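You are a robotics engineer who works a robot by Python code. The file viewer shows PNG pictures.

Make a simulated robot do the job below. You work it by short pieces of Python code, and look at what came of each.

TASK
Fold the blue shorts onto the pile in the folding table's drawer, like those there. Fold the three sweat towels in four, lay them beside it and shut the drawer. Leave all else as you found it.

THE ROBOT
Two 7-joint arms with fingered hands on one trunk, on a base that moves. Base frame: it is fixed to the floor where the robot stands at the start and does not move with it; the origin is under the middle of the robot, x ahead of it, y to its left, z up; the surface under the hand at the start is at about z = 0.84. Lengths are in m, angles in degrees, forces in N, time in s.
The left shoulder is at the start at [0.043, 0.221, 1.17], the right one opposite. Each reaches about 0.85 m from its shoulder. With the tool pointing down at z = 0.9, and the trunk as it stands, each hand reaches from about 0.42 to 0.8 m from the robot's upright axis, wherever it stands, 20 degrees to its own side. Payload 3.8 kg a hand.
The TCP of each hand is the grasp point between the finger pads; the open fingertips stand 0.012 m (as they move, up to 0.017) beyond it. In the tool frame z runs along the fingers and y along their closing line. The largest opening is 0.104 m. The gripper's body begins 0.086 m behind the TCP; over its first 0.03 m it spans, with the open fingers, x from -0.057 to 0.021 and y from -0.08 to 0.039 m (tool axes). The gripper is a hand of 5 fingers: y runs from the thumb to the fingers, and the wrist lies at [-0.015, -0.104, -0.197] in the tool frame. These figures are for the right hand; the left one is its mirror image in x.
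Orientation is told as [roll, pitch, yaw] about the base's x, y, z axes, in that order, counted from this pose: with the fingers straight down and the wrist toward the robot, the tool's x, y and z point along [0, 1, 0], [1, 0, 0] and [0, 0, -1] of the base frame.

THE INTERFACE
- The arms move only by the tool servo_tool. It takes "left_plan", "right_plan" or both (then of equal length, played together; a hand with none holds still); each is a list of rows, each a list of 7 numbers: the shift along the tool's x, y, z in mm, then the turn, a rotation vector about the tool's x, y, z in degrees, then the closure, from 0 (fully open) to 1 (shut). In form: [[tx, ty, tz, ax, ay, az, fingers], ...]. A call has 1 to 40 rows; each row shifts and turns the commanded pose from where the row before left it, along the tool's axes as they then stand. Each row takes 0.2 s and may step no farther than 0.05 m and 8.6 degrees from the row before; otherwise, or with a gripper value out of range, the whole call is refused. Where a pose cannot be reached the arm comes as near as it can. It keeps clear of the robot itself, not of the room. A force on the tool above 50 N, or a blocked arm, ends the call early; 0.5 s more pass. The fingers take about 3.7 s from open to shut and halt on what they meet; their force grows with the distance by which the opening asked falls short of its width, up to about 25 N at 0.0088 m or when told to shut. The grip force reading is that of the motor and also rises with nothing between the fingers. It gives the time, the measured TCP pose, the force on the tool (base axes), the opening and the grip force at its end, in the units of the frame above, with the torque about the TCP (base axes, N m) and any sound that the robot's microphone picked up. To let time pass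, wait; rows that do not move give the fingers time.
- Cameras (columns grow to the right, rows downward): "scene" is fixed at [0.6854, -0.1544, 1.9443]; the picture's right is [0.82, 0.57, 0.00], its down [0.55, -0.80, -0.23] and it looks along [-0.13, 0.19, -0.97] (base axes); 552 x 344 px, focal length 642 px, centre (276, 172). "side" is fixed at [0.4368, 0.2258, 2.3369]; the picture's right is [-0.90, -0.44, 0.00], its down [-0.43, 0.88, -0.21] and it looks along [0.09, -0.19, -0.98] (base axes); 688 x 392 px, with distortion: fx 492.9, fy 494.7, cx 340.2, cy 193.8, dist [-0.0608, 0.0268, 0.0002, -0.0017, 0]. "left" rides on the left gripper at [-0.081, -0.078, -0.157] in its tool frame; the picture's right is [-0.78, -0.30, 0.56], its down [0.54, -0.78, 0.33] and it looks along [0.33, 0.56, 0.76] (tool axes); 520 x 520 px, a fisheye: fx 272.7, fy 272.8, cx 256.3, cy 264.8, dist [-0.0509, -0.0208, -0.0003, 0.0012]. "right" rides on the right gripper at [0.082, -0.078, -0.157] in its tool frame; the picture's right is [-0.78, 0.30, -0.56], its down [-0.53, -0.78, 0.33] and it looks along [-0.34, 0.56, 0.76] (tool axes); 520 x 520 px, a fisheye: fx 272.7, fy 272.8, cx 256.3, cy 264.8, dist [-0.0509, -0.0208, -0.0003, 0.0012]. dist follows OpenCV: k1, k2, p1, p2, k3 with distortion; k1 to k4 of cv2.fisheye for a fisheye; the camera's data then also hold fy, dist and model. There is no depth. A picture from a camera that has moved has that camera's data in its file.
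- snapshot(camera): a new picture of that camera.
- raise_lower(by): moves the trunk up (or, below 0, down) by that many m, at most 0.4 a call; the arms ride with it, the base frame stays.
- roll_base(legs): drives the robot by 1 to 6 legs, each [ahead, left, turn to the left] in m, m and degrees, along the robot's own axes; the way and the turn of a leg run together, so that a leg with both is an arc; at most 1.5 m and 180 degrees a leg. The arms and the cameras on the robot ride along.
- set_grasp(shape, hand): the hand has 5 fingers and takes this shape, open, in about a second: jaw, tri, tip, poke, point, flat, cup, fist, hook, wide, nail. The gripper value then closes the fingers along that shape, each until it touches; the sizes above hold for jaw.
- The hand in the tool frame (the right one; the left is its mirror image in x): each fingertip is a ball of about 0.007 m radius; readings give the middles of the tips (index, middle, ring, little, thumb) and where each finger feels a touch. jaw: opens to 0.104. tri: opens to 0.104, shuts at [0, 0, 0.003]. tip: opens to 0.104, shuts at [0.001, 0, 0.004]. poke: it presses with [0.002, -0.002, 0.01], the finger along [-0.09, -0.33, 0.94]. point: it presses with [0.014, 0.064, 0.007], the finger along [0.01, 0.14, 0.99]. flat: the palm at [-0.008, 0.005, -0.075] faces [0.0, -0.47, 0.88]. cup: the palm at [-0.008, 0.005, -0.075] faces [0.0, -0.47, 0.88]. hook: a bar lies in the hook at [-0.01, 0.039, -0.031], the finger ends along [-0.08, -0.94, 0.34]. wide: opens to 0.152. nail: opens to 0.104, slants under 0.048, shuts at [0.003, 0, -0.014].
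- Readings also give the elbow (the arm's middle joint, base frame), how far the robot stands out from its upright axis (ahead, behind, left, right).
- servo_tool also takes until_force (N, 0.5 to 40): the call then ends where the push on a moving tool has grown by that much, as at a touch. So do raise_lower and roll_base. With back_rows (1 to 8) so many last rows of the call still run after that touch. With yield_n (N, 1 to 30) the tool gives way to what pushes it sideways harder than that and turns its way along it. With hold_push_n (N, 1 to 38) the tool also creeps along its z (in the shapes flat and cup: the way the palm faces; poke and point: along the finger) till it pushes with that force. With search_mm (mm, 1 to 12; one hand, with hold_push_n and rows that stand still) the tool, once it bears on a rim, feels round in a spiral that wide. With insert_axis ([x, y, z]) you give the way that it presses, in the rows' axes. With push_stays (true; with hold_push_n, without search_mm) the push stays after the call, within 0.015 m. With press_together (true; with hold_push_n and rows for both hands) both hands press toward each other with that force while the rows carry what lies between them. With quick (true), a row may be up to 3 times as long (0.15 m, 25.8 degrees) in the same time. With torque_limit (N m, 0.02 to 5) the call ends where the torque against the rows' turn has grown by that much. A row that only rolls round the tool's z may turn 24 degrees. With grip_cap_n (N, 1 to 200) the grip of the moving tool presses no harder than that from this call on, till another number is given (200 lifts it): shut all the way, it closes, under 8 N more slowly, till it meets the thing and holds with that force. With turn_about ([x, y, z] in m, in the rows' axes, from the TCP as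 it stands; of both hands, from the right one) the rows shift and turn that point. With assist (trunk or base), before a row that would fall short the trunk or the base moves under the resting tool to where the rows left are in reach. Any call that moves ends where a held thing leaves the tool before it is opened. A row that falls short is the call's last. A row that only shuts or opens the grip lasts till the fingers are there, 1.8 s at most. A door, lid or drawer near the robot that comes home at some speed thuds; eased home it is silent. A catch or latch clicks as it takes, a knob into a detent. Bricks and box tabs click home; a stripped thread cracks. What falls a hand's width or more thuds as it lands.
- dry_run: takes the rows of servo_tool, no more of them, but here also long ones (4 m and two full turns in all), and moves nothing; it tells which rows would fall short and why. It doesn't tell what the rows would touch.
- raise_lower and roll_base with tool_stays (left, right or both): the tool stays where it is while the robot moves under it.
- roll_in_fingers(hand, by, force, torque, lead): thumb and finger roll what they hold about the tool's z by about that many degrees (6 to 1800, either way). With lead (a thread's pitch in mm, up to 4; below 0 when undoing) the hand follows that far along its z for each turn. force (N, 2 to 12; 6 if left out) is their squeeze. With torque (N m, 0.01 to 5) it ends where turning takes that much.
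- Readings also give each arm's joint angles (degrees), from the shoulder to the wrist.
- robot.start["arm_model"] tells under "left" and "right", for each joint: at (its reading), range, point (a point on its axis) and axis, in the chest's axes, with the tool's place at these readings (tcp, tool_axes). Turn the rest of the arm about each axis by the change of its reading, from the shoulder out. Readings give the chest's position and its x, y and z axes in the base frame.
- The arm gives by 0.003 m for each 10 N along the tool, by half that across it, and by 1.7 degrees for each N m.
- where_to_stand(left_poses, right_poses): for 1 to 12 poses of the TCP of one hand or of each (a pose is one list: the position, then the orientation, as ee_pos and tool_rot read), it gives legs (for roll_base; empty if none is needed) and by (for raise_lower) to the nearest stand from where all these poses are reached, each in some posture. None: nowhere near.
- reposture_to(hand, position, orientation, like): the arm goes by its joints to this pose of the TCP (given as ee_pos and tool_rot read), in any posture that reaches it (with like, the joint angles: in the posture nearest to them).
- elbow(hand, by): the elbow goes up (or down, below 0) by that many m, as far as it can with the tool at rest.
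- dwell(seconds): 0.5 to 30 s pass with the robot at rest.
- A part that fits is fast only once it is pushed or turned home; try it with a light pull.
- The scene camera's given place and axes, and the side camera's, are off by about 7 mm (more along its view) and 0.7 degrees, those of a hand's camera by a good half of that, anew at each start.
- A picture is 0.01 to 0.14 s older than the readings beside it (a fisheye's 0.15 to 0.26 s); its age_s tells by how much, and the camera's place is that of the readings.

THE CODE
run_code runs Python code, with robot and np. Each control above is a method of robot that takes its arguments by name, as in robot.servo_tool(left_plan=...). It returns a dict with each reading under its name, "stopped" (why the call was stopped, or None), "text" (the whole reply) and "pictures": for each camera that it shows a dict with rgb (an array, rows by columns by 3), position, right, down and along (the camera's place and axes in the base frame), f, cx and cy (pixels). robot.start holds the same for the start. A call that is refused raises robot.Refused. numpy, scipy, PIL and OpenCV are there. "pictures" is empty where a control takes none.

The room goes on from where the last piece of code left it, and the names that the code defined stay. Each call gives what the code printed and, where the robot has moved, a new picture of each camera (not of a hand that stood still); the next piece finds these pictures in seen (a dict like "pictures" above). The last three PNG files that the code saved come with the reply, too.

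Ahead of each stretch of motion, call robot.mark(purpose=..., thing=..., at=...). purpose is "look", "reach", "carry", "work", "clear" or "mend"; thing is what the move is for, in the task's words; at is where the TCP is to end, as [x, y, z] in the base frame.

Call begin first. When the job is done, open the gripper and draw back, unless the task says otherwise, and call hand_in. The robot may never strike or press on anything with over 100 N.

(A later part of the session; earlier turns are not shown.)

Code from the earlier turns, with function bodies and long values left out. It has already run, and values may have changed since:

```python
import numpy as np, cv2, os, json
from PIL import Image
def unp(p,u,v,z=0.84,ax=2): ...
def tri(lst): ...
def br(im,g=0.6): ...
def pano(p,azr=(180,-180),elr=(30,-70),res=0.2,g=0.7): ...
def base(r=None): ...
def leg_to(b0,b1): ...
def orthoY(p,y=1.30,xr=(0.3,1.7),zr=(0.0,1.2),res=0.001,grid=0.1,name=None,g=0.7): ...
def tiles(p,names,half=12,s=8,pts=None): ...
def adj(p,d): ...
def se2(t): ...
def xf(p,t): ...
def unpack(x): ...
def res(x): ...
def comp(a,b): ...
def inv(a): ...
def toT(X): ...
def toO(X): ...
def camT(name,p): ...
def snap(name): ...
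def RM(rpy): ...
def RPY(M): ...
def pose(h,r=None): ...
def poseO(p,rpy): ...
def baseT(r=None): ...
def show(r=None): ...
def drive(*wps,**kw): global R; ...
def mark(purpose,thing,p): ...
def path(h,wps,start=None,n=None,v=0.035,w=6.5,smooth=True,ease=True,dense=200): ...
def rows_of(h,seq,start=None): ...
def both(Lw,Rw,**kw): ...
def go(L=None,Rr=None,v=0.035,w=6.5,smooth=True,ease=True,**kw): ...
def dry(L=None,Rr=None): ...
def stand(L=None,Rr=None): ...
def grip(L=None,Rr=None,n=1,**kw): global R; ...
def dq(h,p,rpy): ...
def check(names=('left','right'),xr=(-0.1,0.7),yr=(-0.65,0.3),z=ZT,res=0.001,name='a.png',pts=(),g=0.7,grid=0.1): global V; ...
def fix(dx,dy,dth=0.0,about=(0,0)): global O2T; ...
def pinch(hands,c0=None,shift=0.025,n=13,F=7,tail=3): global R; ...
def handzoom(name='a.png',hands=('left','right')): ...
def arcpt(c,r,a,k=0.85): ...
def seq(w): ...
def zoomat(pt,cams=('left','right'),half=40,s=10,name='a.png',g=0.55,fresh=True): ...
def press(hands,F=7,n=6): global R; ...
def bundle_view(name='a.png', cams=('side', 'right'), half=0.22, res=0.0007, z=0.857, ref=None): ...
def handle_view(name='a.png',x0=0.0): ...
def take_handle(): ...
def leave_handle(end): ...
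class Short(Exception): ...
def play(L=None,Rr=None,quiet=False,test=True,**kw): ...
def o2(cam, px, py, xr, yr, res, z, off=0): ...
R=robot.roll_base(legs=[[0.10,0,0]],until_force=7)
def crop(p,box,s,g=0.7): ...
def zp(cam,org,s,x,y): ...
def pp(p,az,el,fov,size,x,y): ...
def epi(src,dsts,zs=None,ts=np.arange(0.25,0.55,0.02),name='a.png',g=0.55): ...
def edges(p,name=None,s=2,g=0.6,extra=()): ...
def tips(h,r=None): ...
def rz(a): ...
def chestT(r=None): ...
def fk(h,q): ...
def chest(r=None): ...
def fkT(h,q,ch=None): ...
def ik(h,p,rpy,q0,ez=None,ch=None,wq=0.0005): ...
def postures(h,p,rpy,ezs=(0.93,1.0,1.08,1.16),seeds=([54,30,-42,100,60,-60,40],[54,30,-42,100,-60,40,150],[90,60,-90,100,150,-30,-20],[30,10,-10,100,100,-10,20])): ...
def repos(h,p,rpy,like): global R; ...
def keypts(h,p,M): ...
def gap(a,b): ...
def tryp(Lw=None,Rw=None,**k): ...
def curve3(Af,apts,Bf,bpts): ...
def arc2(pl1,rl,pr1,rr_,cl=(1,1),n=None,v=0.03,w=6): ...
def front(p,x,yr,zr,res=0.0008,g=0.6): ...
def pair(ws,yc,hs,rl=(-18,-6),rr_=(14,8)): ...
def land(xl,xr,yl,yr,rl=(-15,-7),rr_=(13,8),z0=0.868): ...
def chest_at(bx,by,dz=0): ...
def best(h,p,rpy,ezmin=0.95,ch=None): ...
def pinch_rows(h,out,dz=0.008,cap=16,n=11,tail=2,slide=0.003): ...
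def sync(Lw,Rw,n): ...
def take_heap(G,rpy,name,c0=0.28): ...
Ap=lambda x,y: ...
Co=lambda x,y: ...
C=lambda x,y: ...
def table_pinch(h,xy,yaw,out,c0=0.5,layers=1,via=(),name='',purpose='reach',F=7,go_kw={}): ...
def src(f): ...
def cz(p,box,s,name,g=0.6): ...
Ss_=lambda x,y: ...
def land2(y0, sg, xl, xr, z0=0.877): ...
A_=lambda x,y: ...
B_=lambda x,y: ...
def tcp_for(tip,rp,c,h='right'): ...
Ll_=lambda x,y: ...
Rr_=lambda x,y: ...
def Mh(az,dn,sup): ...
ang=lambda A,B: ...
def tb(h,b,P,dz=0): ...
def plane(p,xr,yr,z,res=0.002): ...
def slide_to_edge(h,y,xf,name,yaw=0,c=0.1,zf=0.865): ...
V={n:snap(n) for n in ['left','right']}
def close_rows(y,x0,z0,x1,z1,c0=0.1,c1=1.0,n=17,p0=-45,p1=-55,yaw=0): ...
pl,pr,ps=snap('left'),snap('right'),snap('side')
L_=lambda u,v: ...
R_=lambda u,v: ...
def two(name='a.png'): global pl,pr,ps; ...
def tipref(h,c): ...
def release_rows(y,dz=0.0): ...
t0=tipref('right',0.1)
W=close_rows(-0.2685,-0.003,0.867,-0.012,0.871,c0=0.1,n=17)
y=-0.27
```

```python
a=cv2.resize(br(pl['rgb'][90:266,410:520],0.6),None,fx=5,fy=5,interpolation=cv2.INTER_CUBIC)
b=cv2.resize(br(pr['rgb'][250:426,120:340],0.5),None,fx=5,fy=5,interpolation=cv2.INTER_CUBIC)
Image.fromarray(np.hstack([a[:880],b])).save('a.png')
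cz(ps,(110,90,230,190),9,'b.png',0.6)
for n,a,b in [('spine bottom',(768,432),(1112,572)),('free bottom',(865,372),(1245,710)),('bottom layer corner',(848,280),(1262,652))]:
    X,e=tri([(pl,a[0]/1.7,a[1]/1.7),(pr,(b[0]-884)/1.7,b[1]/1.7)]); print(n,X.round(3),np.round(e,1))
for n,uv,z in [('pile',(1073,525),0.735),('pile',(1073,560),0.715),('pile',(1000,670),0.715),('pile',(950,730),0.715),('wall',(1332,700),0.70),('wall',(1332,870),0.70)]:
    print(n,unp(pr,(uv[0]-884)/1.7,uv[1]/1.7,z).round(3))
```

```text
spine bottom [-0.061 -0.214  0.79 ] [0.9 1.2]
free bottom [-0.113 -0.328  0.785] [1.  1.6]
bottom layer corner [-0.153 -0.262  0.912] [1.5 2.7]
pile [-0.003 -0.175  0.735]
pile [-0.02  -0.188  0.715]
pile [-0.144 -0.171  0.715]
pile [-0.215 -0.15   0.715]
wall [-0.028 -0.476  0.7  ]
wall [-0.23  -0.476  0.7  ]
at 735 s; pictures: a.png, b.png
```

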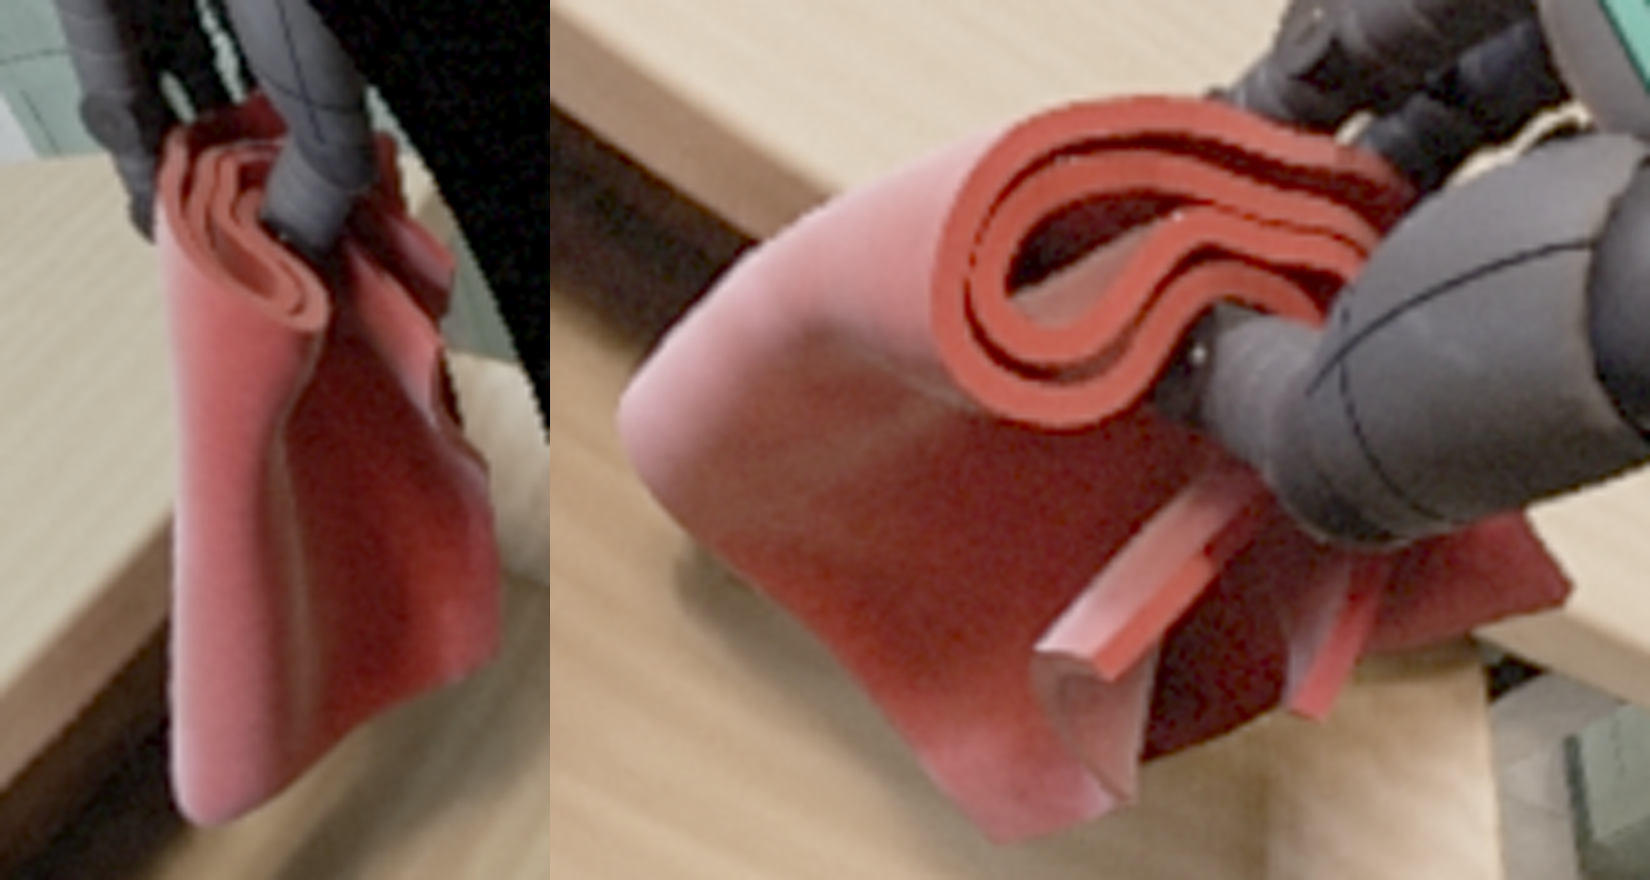

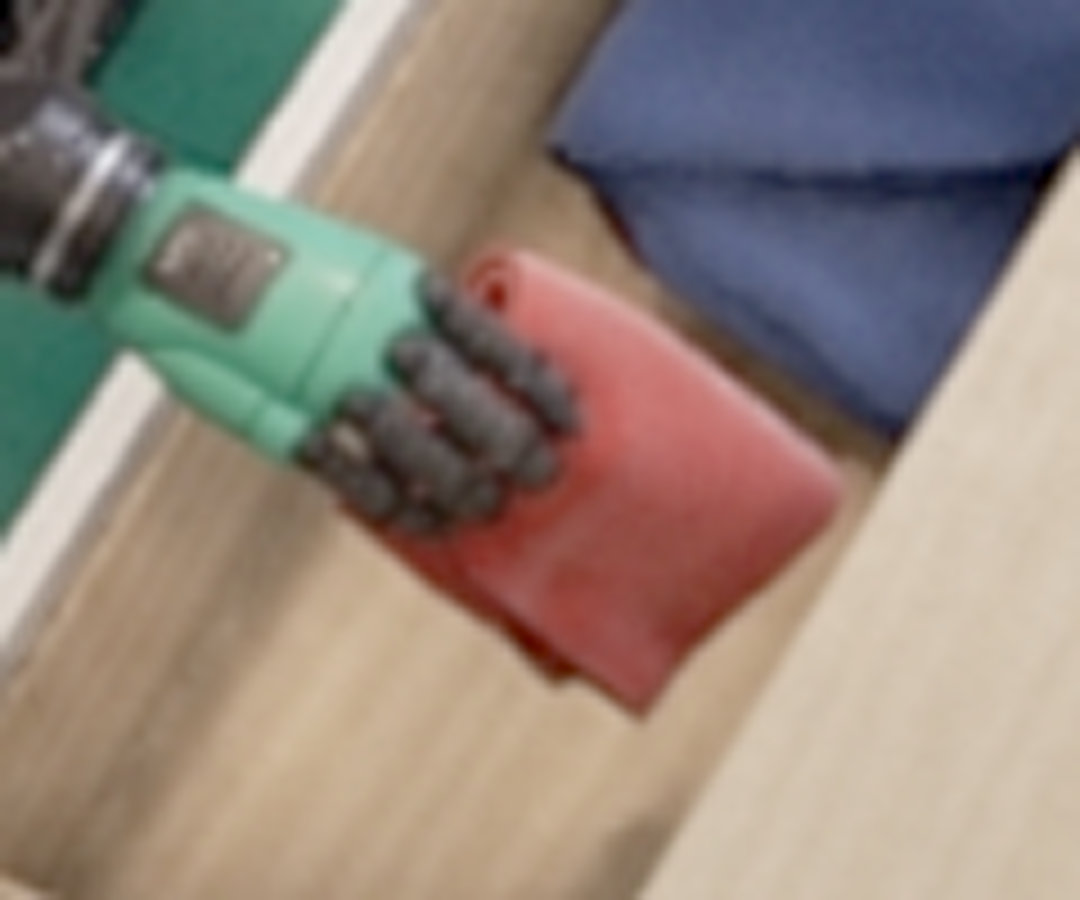

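```python
y=-0.272
mark('carry','red sweat towel',(-0.175,y,0.742))
go(Rr=[((-0.074,y,0.903),(0,-23,0),1),((-0.05,y,0.877),(0,-19,0),1),((-0.051,y,0.858),(0,-16,0),1),((-0.068,y,0.841),(0,-13,0),1),((-0.10,y,0.815),(0,-9,0),1),((-0.128,y,0.795),(0,-6,0),1)],v=0.013,w=3)
two()
cz(pr,(120,230,360,430),5,'b.png',0.5)
```

```text
L [-0.1269, 0.0081, 0.9499] [0.0, -32.7, -13.9] F [0.1, 0.1, 0.0] w 0.049 g 0.0 q [98, 53, -110, 111, 5, -42, 94] el [-0.5, 0.32, 1.16]
R [-0.1287, -0.2724, 0.7956] [-0.3, -5.8, -0.1] F [-0.3, -0.3, -0.1] w 0.0011 g 24.9 q [42, 29, -44, 88, 17, -63, 41] el [-0.53, -0.46, 0.96]
t 739.4 base [-0.742, -0.115, -0.05] chest [-0.738, -0.118, 1.172] trunk [-0.244, 0.212] STOP None
  >> right joints allow a turn about the tool's z of: [110.0, -100.0]
at 740 s; pictures: scene, right, side, a.png, b.png
```

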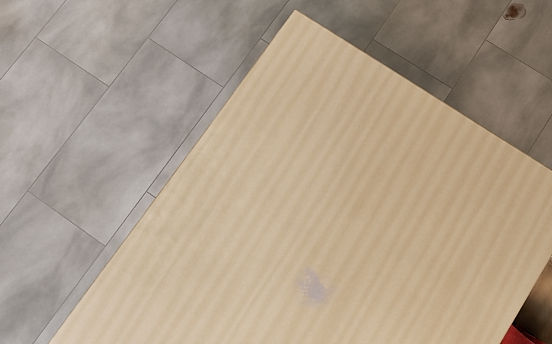

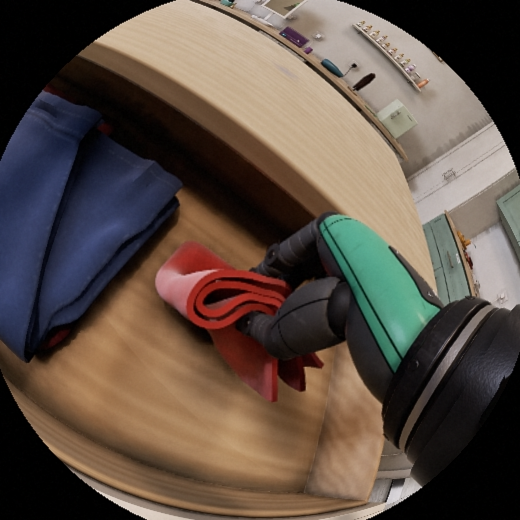

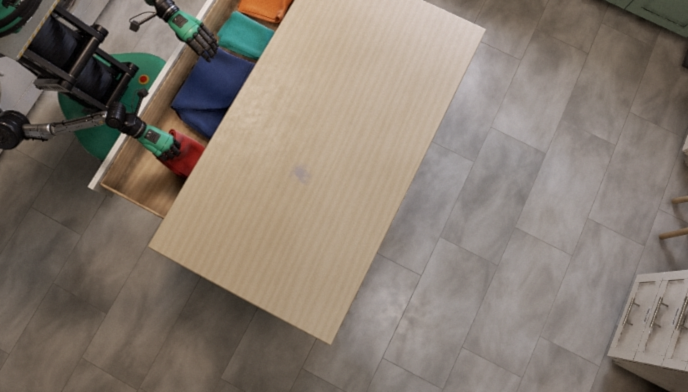

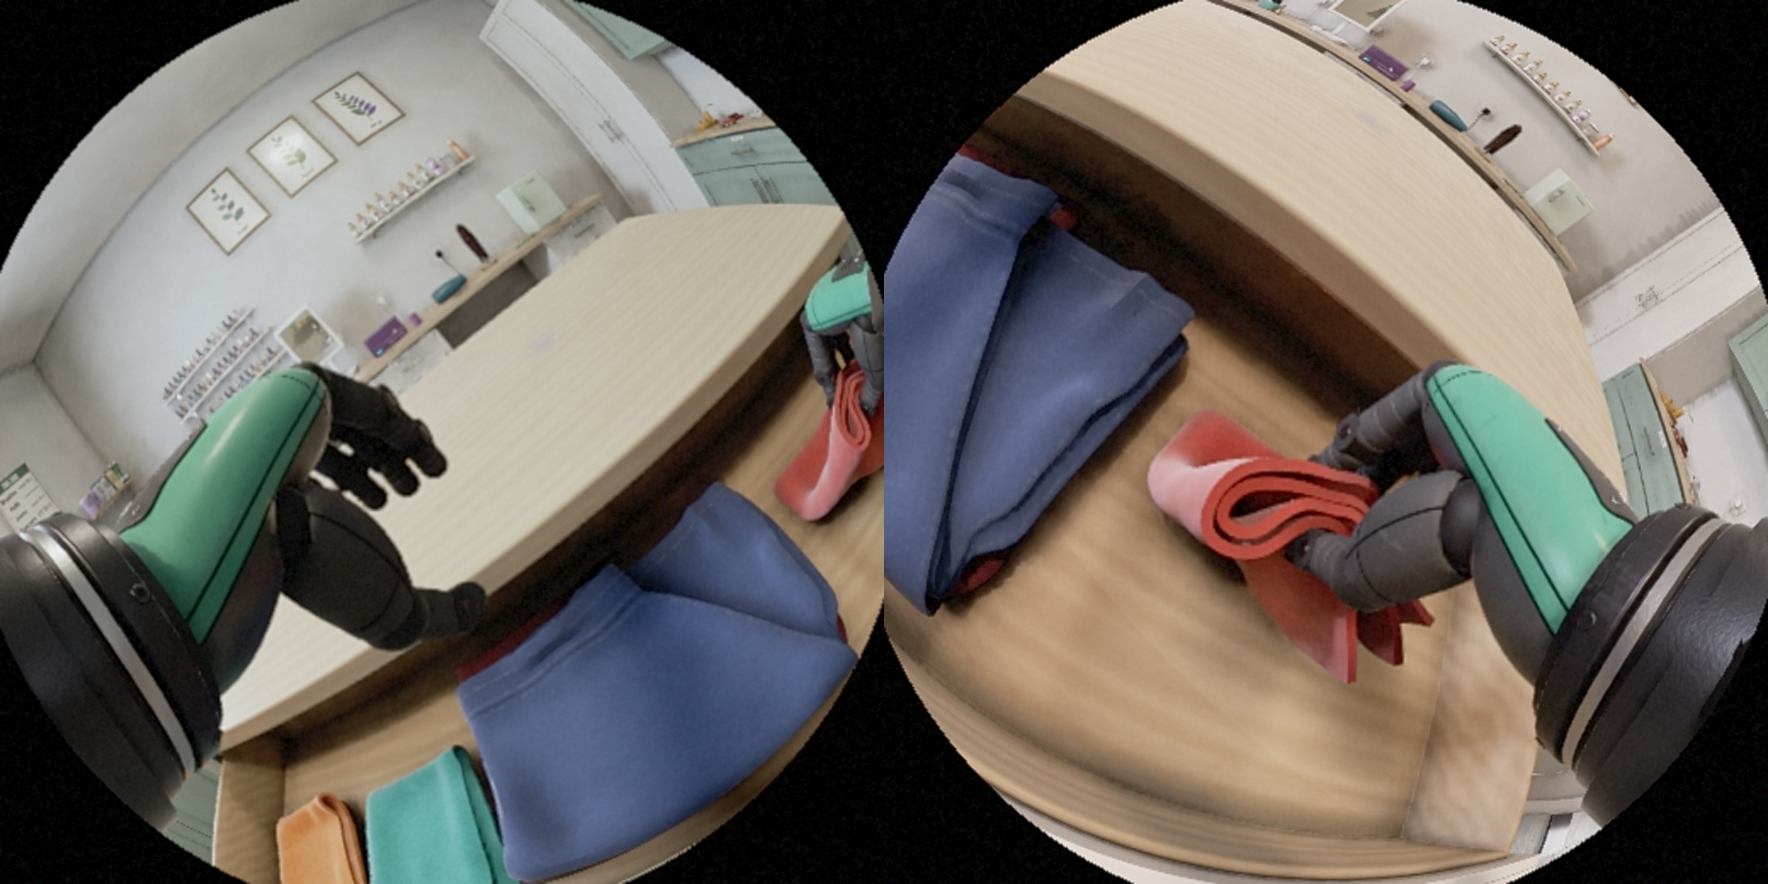

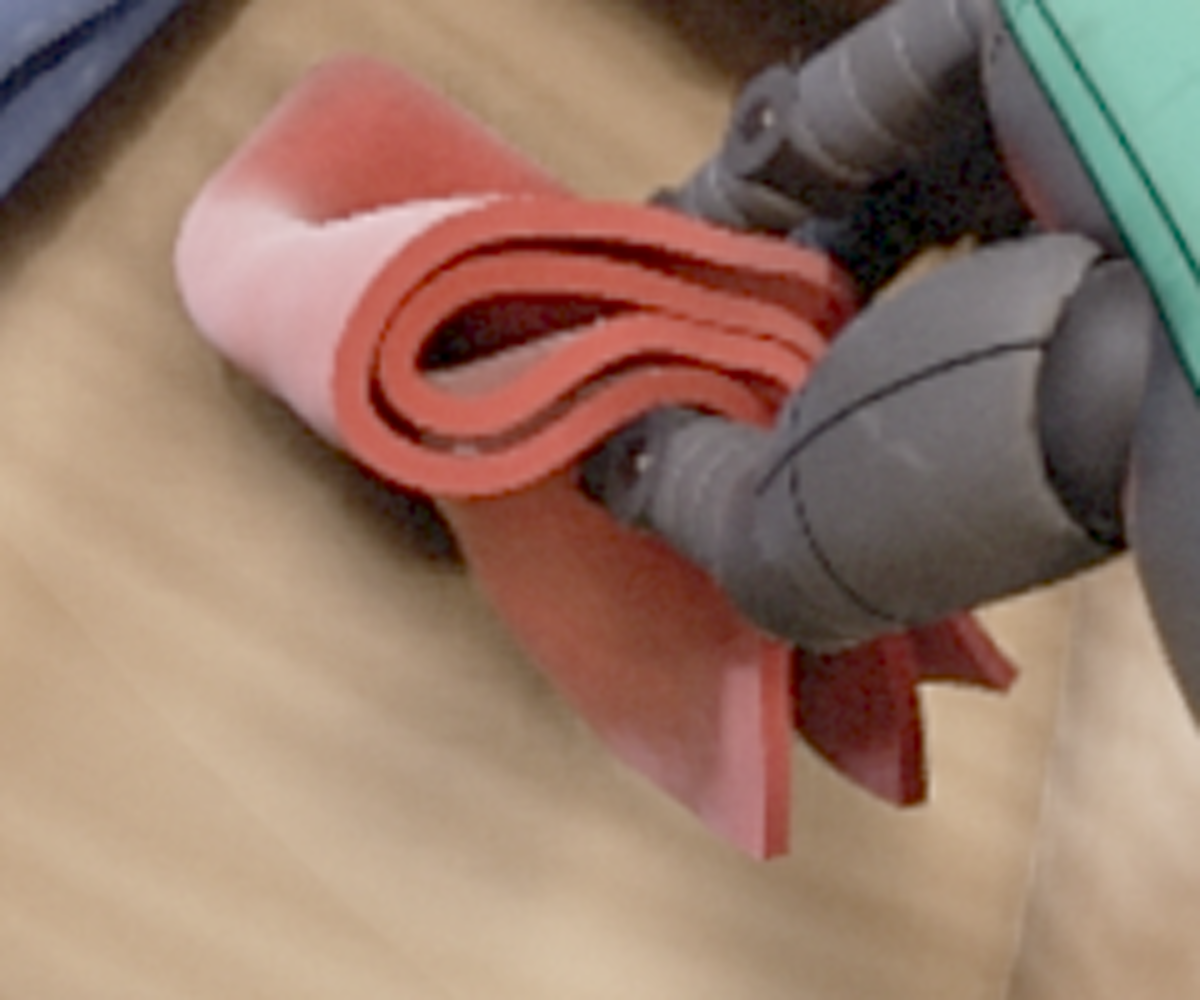

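```python
for n,uv,z in [('corner foot',(1403,838),0.70),('wall top corner',(1510,852),0.79),('wall top',(1250,868),0.79),('tail',(1205,412),0.715)]:
    print(n,unp(pr,(uv[0]-884)/1.7,uv[1]/1.7,z).round(3))
go(Rr=[((-0.153,y,0.77),(0,-6,0),1),((-0.173,y,0.743),(0,-5,0),1)],v=0.012,w=3,until_force=5)
if not R['stopped']:
    mark('clear','red sweat towel',(-0.197,y,0.752))
    play(None,seq(release_rows(y,0.003)),until_force=6)
two()
```

```text
corner foot [-0.278 -0.473  0.7  ]
wall top corner [-0.282 -0.489  0.79 ]
wall top [-0.279 -0.29   0.79 ]
tail [-0.047 -0.217  0.715]
L [-0.1269, 0.0081, 0.9499] [0.0, -32.7, -13.9] F [0.1, 0.0, 0.0] w 0.049 g 0.1 q [98, 53, -110, 111, 5, -42, 94] el [-0.5, 0.32, 1.16]
R [-0.1732, -0.2718, 0.7433] [0.3, -5.0, -0.1] F [-0.2, -0.0, 0.3] w 0.0011 g 25.1 q [33, 32, -44, 93, 12, -60, 46] el [-0.57, -0.48, 0.94]
t 742.9 base [-0.742, -0.115, -0.05] chest [-0.738, -0.118, 1.172] trunk [-0.244, 0.212] STOP None
  >> right joints allow a turn about the tool's z of: [120.0, -120.0]
L [-0.1269, 0.0082, 0.9499] [0.0, -32.7, -13.9] F [0.1, 0.1, 0.0] w 0.049 g 0.0 q [98, 53, -110, 111, 5, -42, 94] el [-0.5, 0.32, 1.16]
R [-0.1963, -0.272, 0.7515] [-0.3, 1.8, -0.1] F [-0.3, -0.2, 0.2] w 0.0486 g 0.1 q [35, 33, -45, 96, 19, -67, 44] el [-0.56, -0.48, 0.95]
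t 745.4 base [-0.742, -0.115, -0.05] chest [-0.738, -0.118, 1.173] trunk [-0.244, 0.212] STOP None
  >> right joints allow a turn about the tool's z of: [120.0, -120.0]
at 745 s; pictures: scene, right, side, a.png
```

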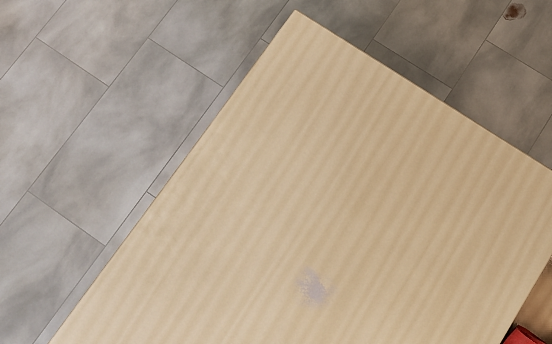

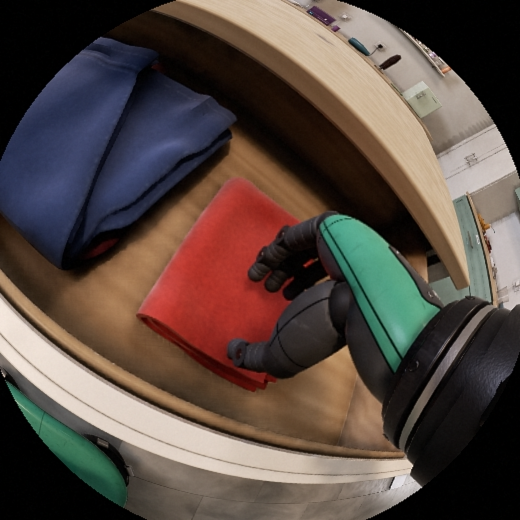

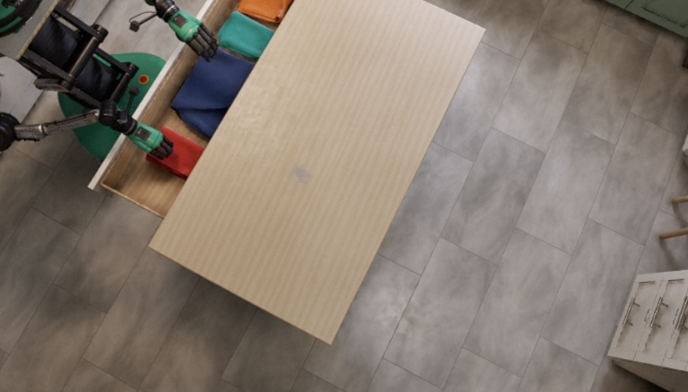

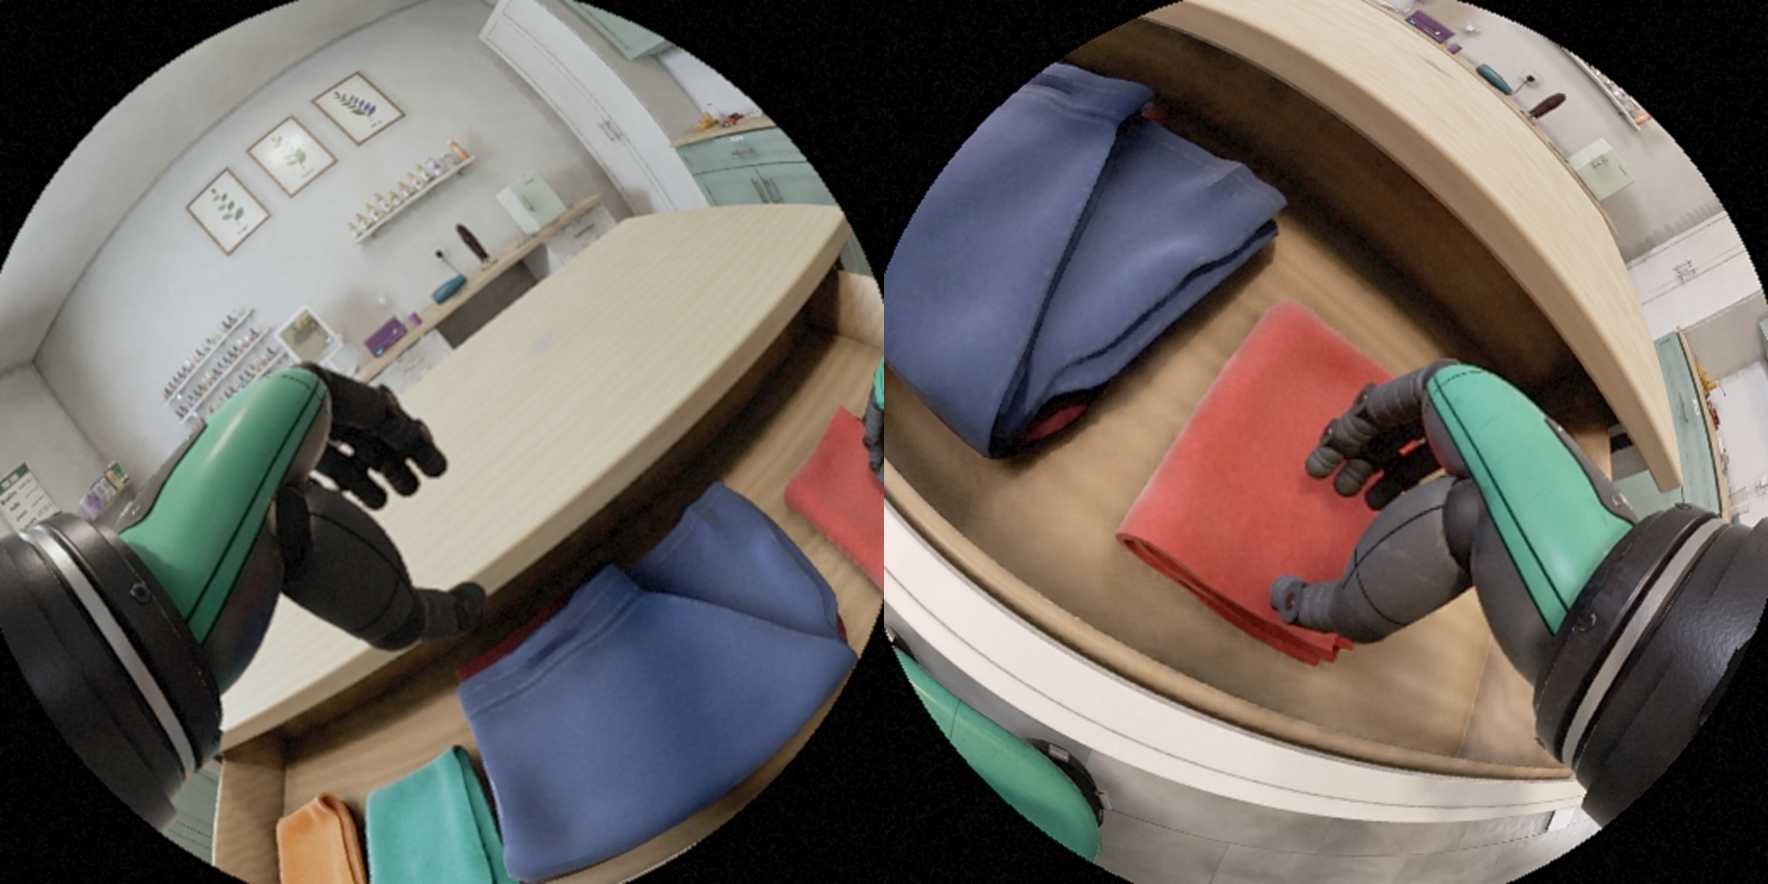

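```python
mark('clear','red sweat towel',(-0.27,-0.27,0.89))
go(Rr=[((-0.196,y,0.805),(0,0,0),0.55),((-0.21,y,0.865),(0,-10,0),0.7),((-0.27,-0.27,0.89),(0,-22,0),0.9)],v=0.03,w=5)
two()
check(('left','right','side'),xr=(-0.36,0.1),yr=(-0.52,0.5),z=0.72,res=0.0017,name='b.png',grid=0.1)
cz(V['side'],(80,0,320,230),5,'c.png',0.6)
```

```text
L [-0.1271, 0.0082, 0.95] [0.0, -32.7, -13.9] F [0.0, 0.0, 0.0] w 0.049 g 0.1 q [98, 53, -110, 111, 5, -42, 94] el [-0.5, 0.32, 1.16]
R [-0.2702, -0.2699, 0.8907] [0.4, -21.9, -0.2] F [-0.6, -0.5, 0.5] w 0.0122 g 1.0 q [20, 49, -39, 135, -2, -72, 60] el [-0.63, -0.55, 0.97]
t 747.7 base [-0.742, -0.115, -0.05] chest [-0.738, -0.119, 1.173] trunk [-0.244, 0.212] STOP None
  >> right joints allow a turn about the tool's z of: [90.0, -250.0]
at 748 s; pictures: scene, right, side, a.png, b.png, c.png
```

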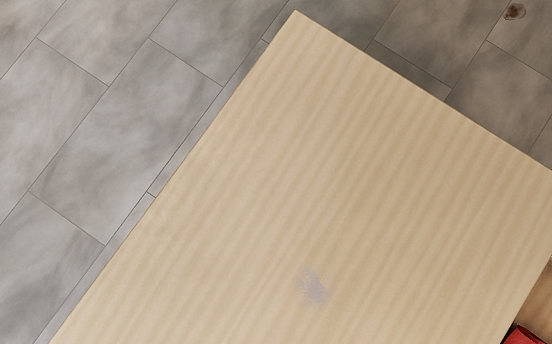

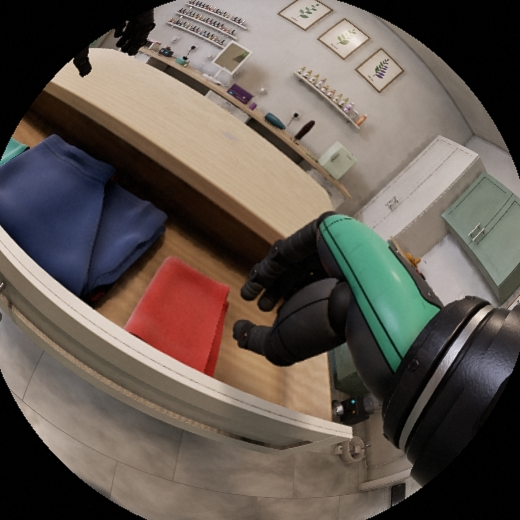

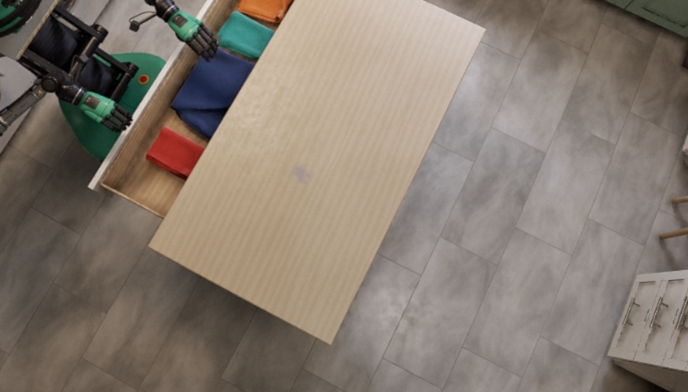

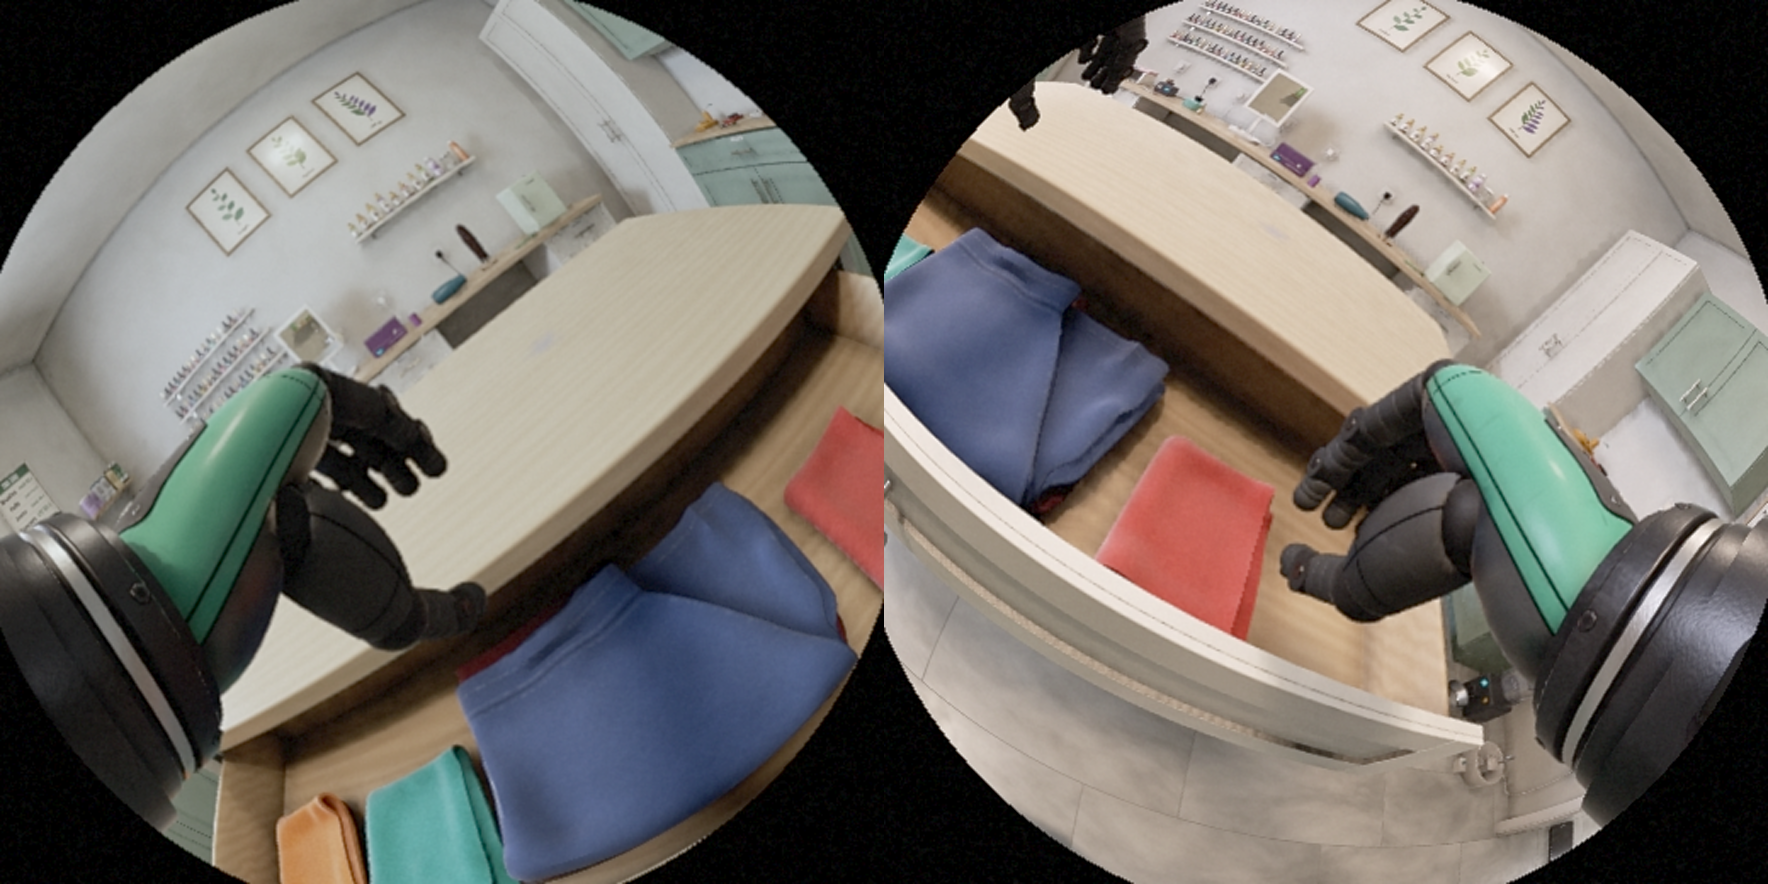

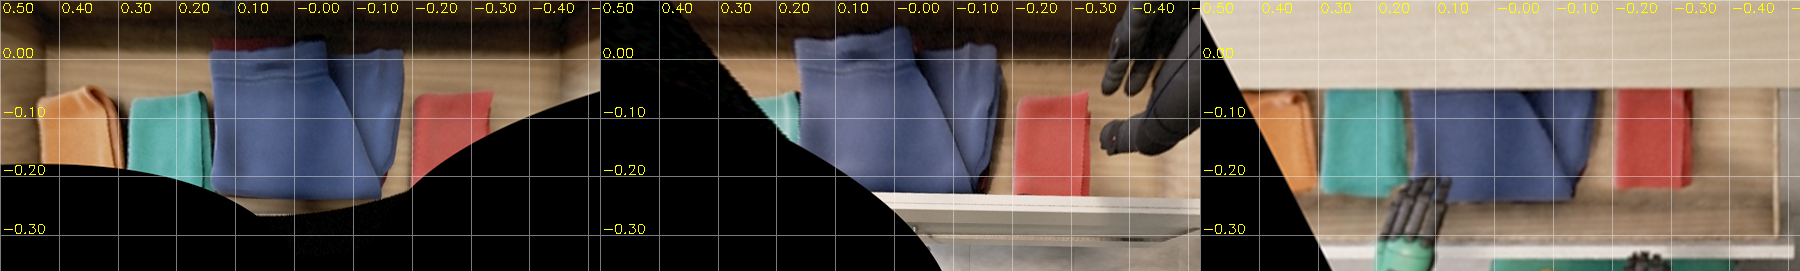

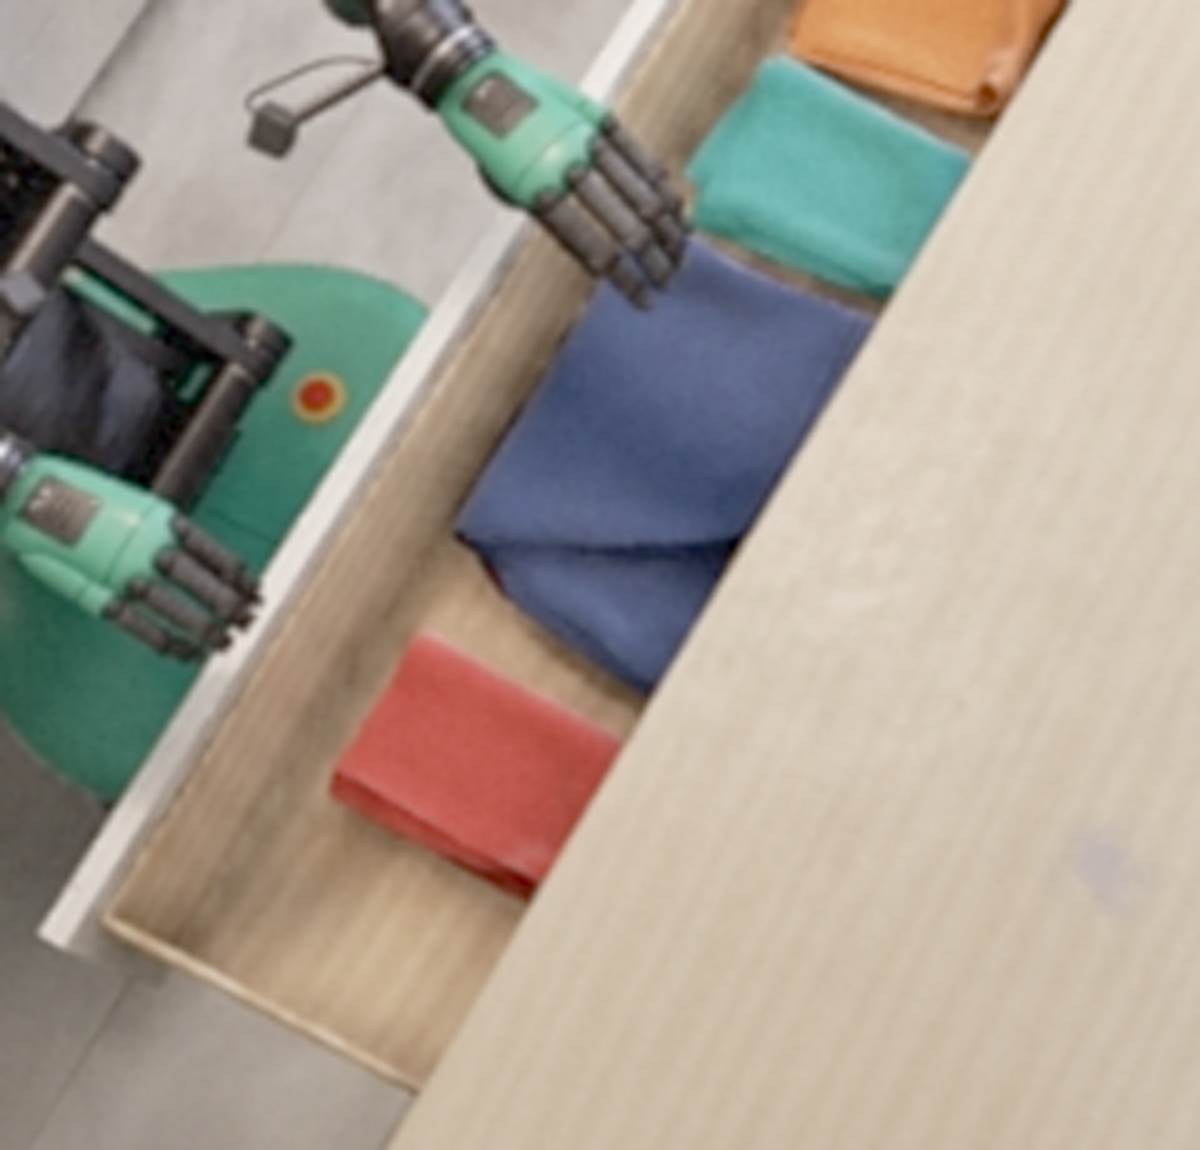

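```python
for n,uv,z in [('top in',(1200,622),0.81),('top out',(1200,660),0.81),('top out',(1000,515),0.81),('end',(1483,745),0.81)]:
    print(n,unp(pr,(uv[0]-884)/1.7,uv[1]/1.7,z).round(3))
y=-0.27
Wa=[((-0.325,y,0.868),(0,-30,0),1),((-0.345,y,0.825),(0,-34,0),1),((-0.335,y,0.787),(0,-36,0),1)]
Wb=[((-0.31,y,0.784),(0,-38,0),1),((-0.2,y,0.784),(0,-50,0),1),((-0.08,y,0.784),(0,-58,0),1),((-0.01,y,0.784),(0,-60,0),1)]
s=path('right',Wa+Wb,v=0.035)
print(len(s)); print(robot.dry_run(right_plan=rows_of('right',s))['text'][:1200])
```

```text
top in [-0.286 -0.259  0.81 ]
top out [-0.307 -0.264  0.81 ]
top out [-0.293 -0.145  0.81 ]
end [-0.309 -0.502  0.81 ]
17
every row is in reach
right fingertips at the last pose, as now bent (base frame): [[1.017, 0.033, 0.791], [1.018, 0.05, 0.791], [1.022, 0.067, 0.794], [1.032, 0.08, 0.802], [1.032, 0.037, 0.769]]
at 748 s; pictures: scene, side
```

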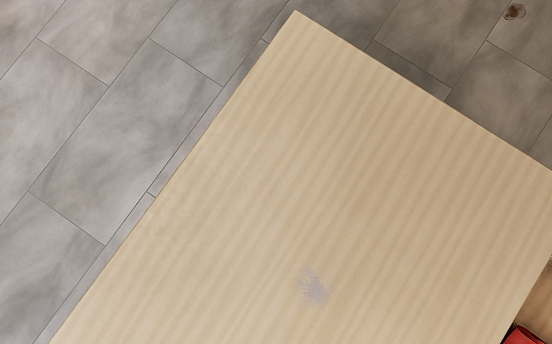

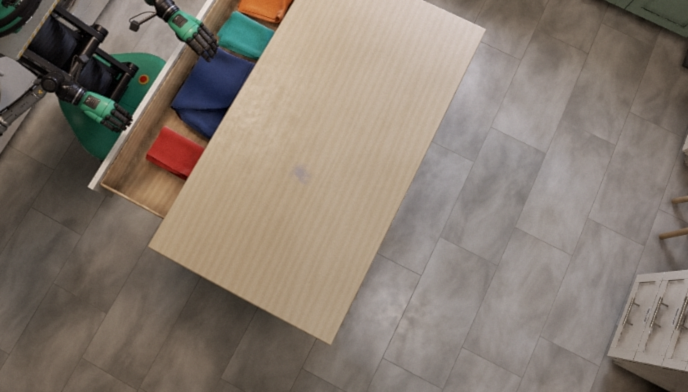

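```python
mark('reach','drawer',(-0.332,y,0.786))
go(Rr=[((-0.322,y,0.872),(0,-30,0),1),((-0.343,y,0.828),(0,-34,0),1),((-0.332,y,0.786),(0,-37,0),1)],v=0.022,w=4,quiet=True)
mark('work','drawer',(-0.09,y,0.784))
xs=[-0.328,-0.324,-0.32,-0.316,-0.311,-0.305,-0.297,-0.287]+list(np.arange(-0.275,-0.11,0.0125))+[-0.103,-0.096,-0.092,-0.09]
W=[((x,y,0.785),(0,float(np.interp(x,[-0.33,-0.2,-0.09],[-37,-50,-57])),0),1) for x in xs]
play(None,seq(W))
print(R['text'][-600:])
two()
```

```text
L [-0.1272, 0.008, 0.9503] [0.0, -32.7, -13.9] F [0.1, 0.1, 0.0] w 0.049 g 0.0 q [98, 53, -110, 111, 5, -42, 94] el [-0.5, 0.32, 1.16]
R [-0.0924, -0.2709, 0.7855] [0.5, -56.9, -0.8] F [-7.6, -0.3, 0.6] w 0.0 g 2.9 q [29, 25, -49, 74, -83, -40, 122] el [-0.58, -0.45, 0.92]
t 755.5 base [-0.742, -0.115, -0.05] chest [-0.739, -0.118, 1.172] trunk [-0.244, 0.212] STOP None
  >> right_touch: [[0.0031, 0.0014, 0.0065], [-0.0107, 0.0202, -0.0001], -, -, -] | right joints allow a turn about the tool's z of: [150.0, -120.0]
3, 0.0026], [-0.0276, 0.003, 0.0], [-0.0415, 0.0056, -0.0121], [-0.0009, -0.0071, 0.0011]]
right_touch: [[0.0031, 0.0014, 0.0065], [-0.0107, 0.0202, -0.0001], -, -, -]
right_joint angles: [29.0, 25.4, -49.4, 74.2, -82.9, -39.9, 121.7]
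right_elbow: [1.602, 0.1872, 0.922]
right joints allow a turn about the tool's z of: [150.0, -120.0]
trunk travel left (down, up): [-0.244, 0.212]
robot x, y, heading: [1.7506, -0.1508, 177.3]
stands out: [0.66, 0.39, 0.51, 0.4]
chest position: [1.7481, -0.1471, 1.1721]
chest axes: [[-0.9918, 0.0466, -0.1187], [-0.047, -0.9989, 0.0002], [-0.1186, 0.0057, 0.9929]]
at 756 s; pictures: scene, right, side, a.png
```

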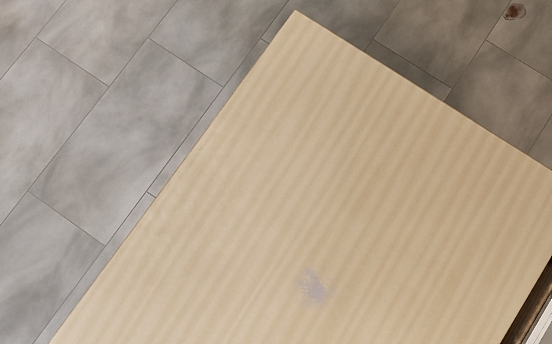

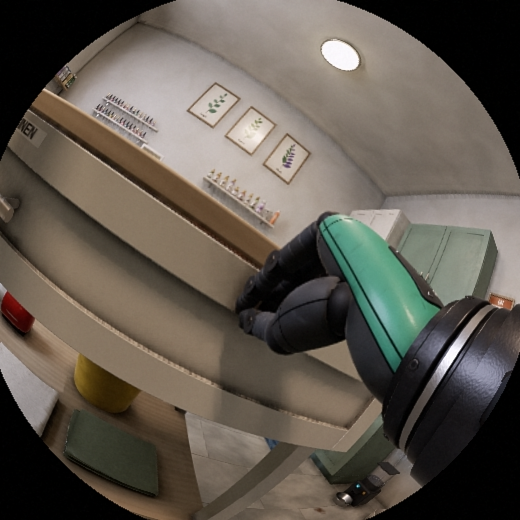

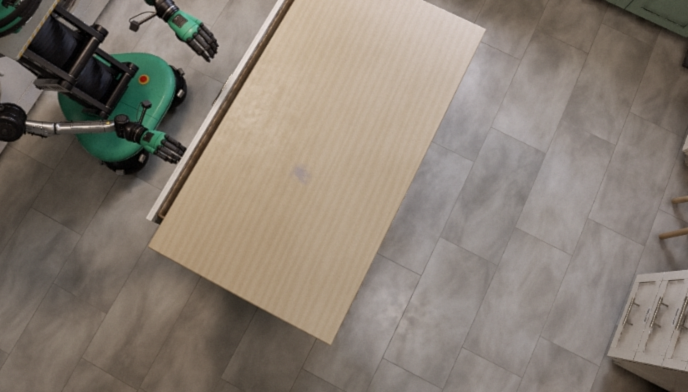

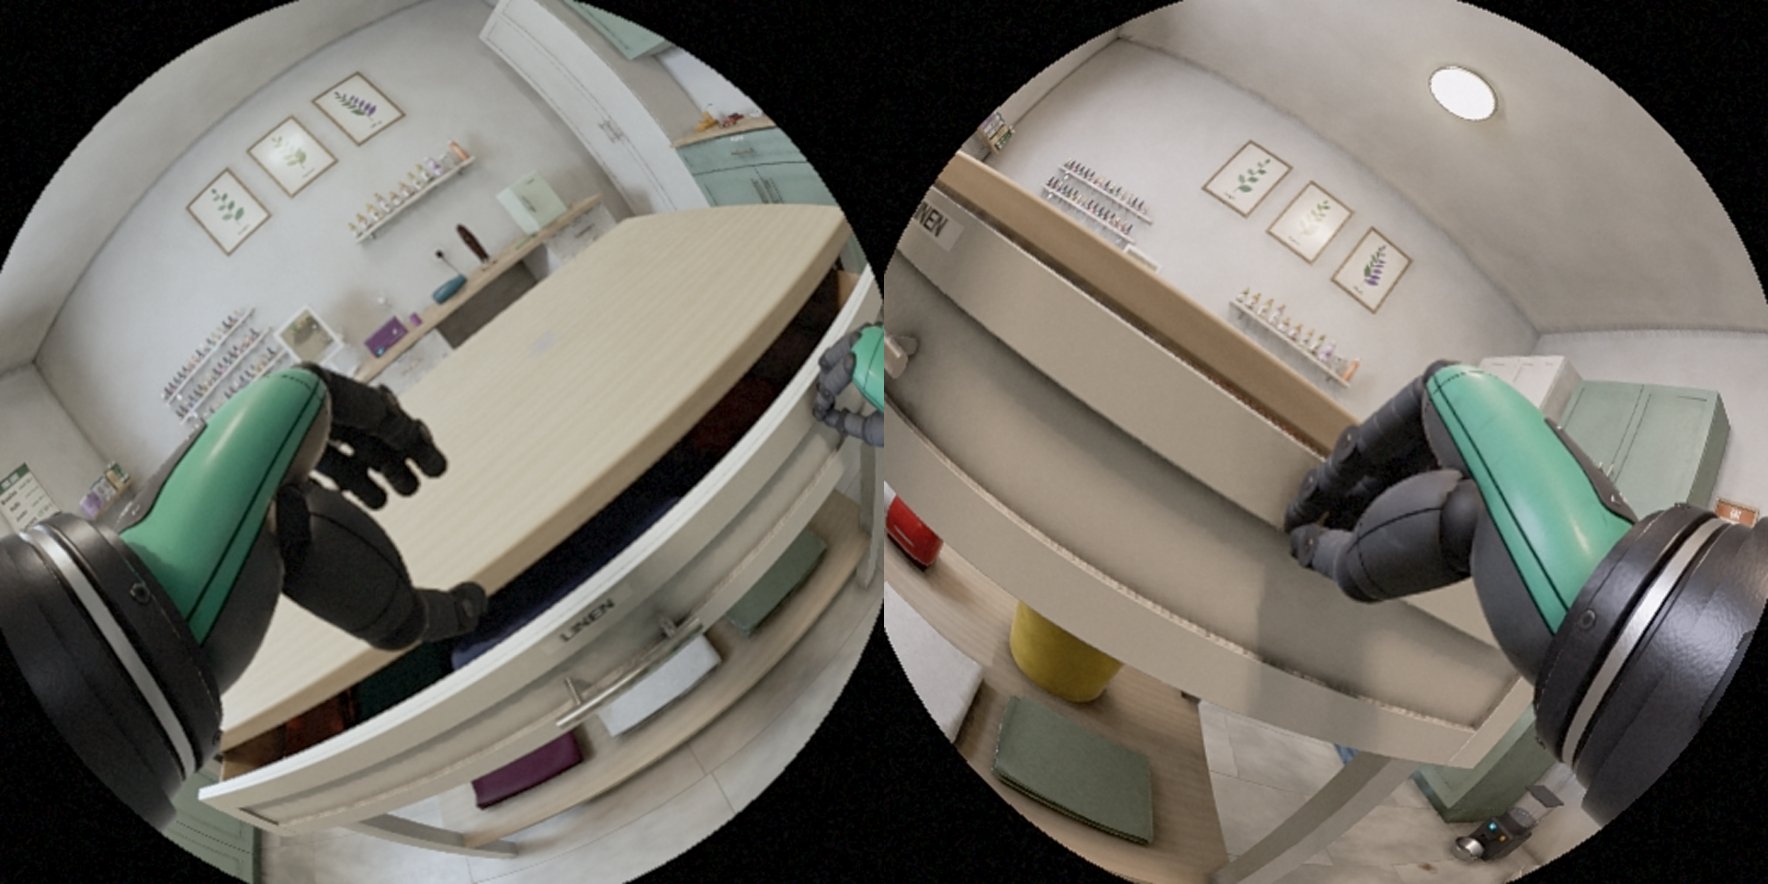

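```python
mark('work','drawer',(-0.022,y,0.785))
xs=list(np.arange(-0.086,-0.04,0.005))+list(np.arange(-0.038,-0.003,0.003))
W=[((x,y,0.785),(0,float(np.interp(x,[-0.09,-0.02],[-57,-60])),0),1) for x in xs]
play(None,seq(W),until_force=9)
print([l for l in R['text'].split('\n') if 'sound' in l.lower() or 'heard' in l.lower() or 'micro' in l.lower()])
two()
cz(ps,(130,0,320,260),4.5,'b.png',0.7)
```

```text
L [-0.1276, 0.0085, 0.9506] [0.0, -32.7, -13.9] F [0.1, -0.1, 0.1] w 0.049 g 0.1 q [98, 53, -110, 111, 5, -42, 94] el [-0.5, 0.32, 1.16]
R [-0.0223, -0.2694, 0.7852] [-0.2, -60.1, 0.3] F [-9.4, -1.0, 2.3] w 0.0 g 2.9 q [43, 16, -56, 48, -95, -40, 142] el [-0.51, -0.4, 0.95]
t 759.9 base [-0.742, -0.115, -0.05] chest [-0.739, -0.118, 1.172] trunk [-0.244, 0.212] STOP stopped in row 19 (right hand): the force on the tool changed by as much as was asked; the commanded pose now lies on the row's line, as far along as the tool got
  >> right_touch: [[0.0027, 0.0013, 0.0084], [-0.012, 0.0198, 0.001], -, -, -] | right joints allow a turn about the tool's z of: [180.0, -120.0] | heard: thud | stopped in row 19 (right hand): the force on the tool changed by as much as was asked; the commanded pose now lies on the row's line, as far along as the tool got
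['heard: thud']
at 760 s; pictures: scene, right, side, a.png, b.png
```

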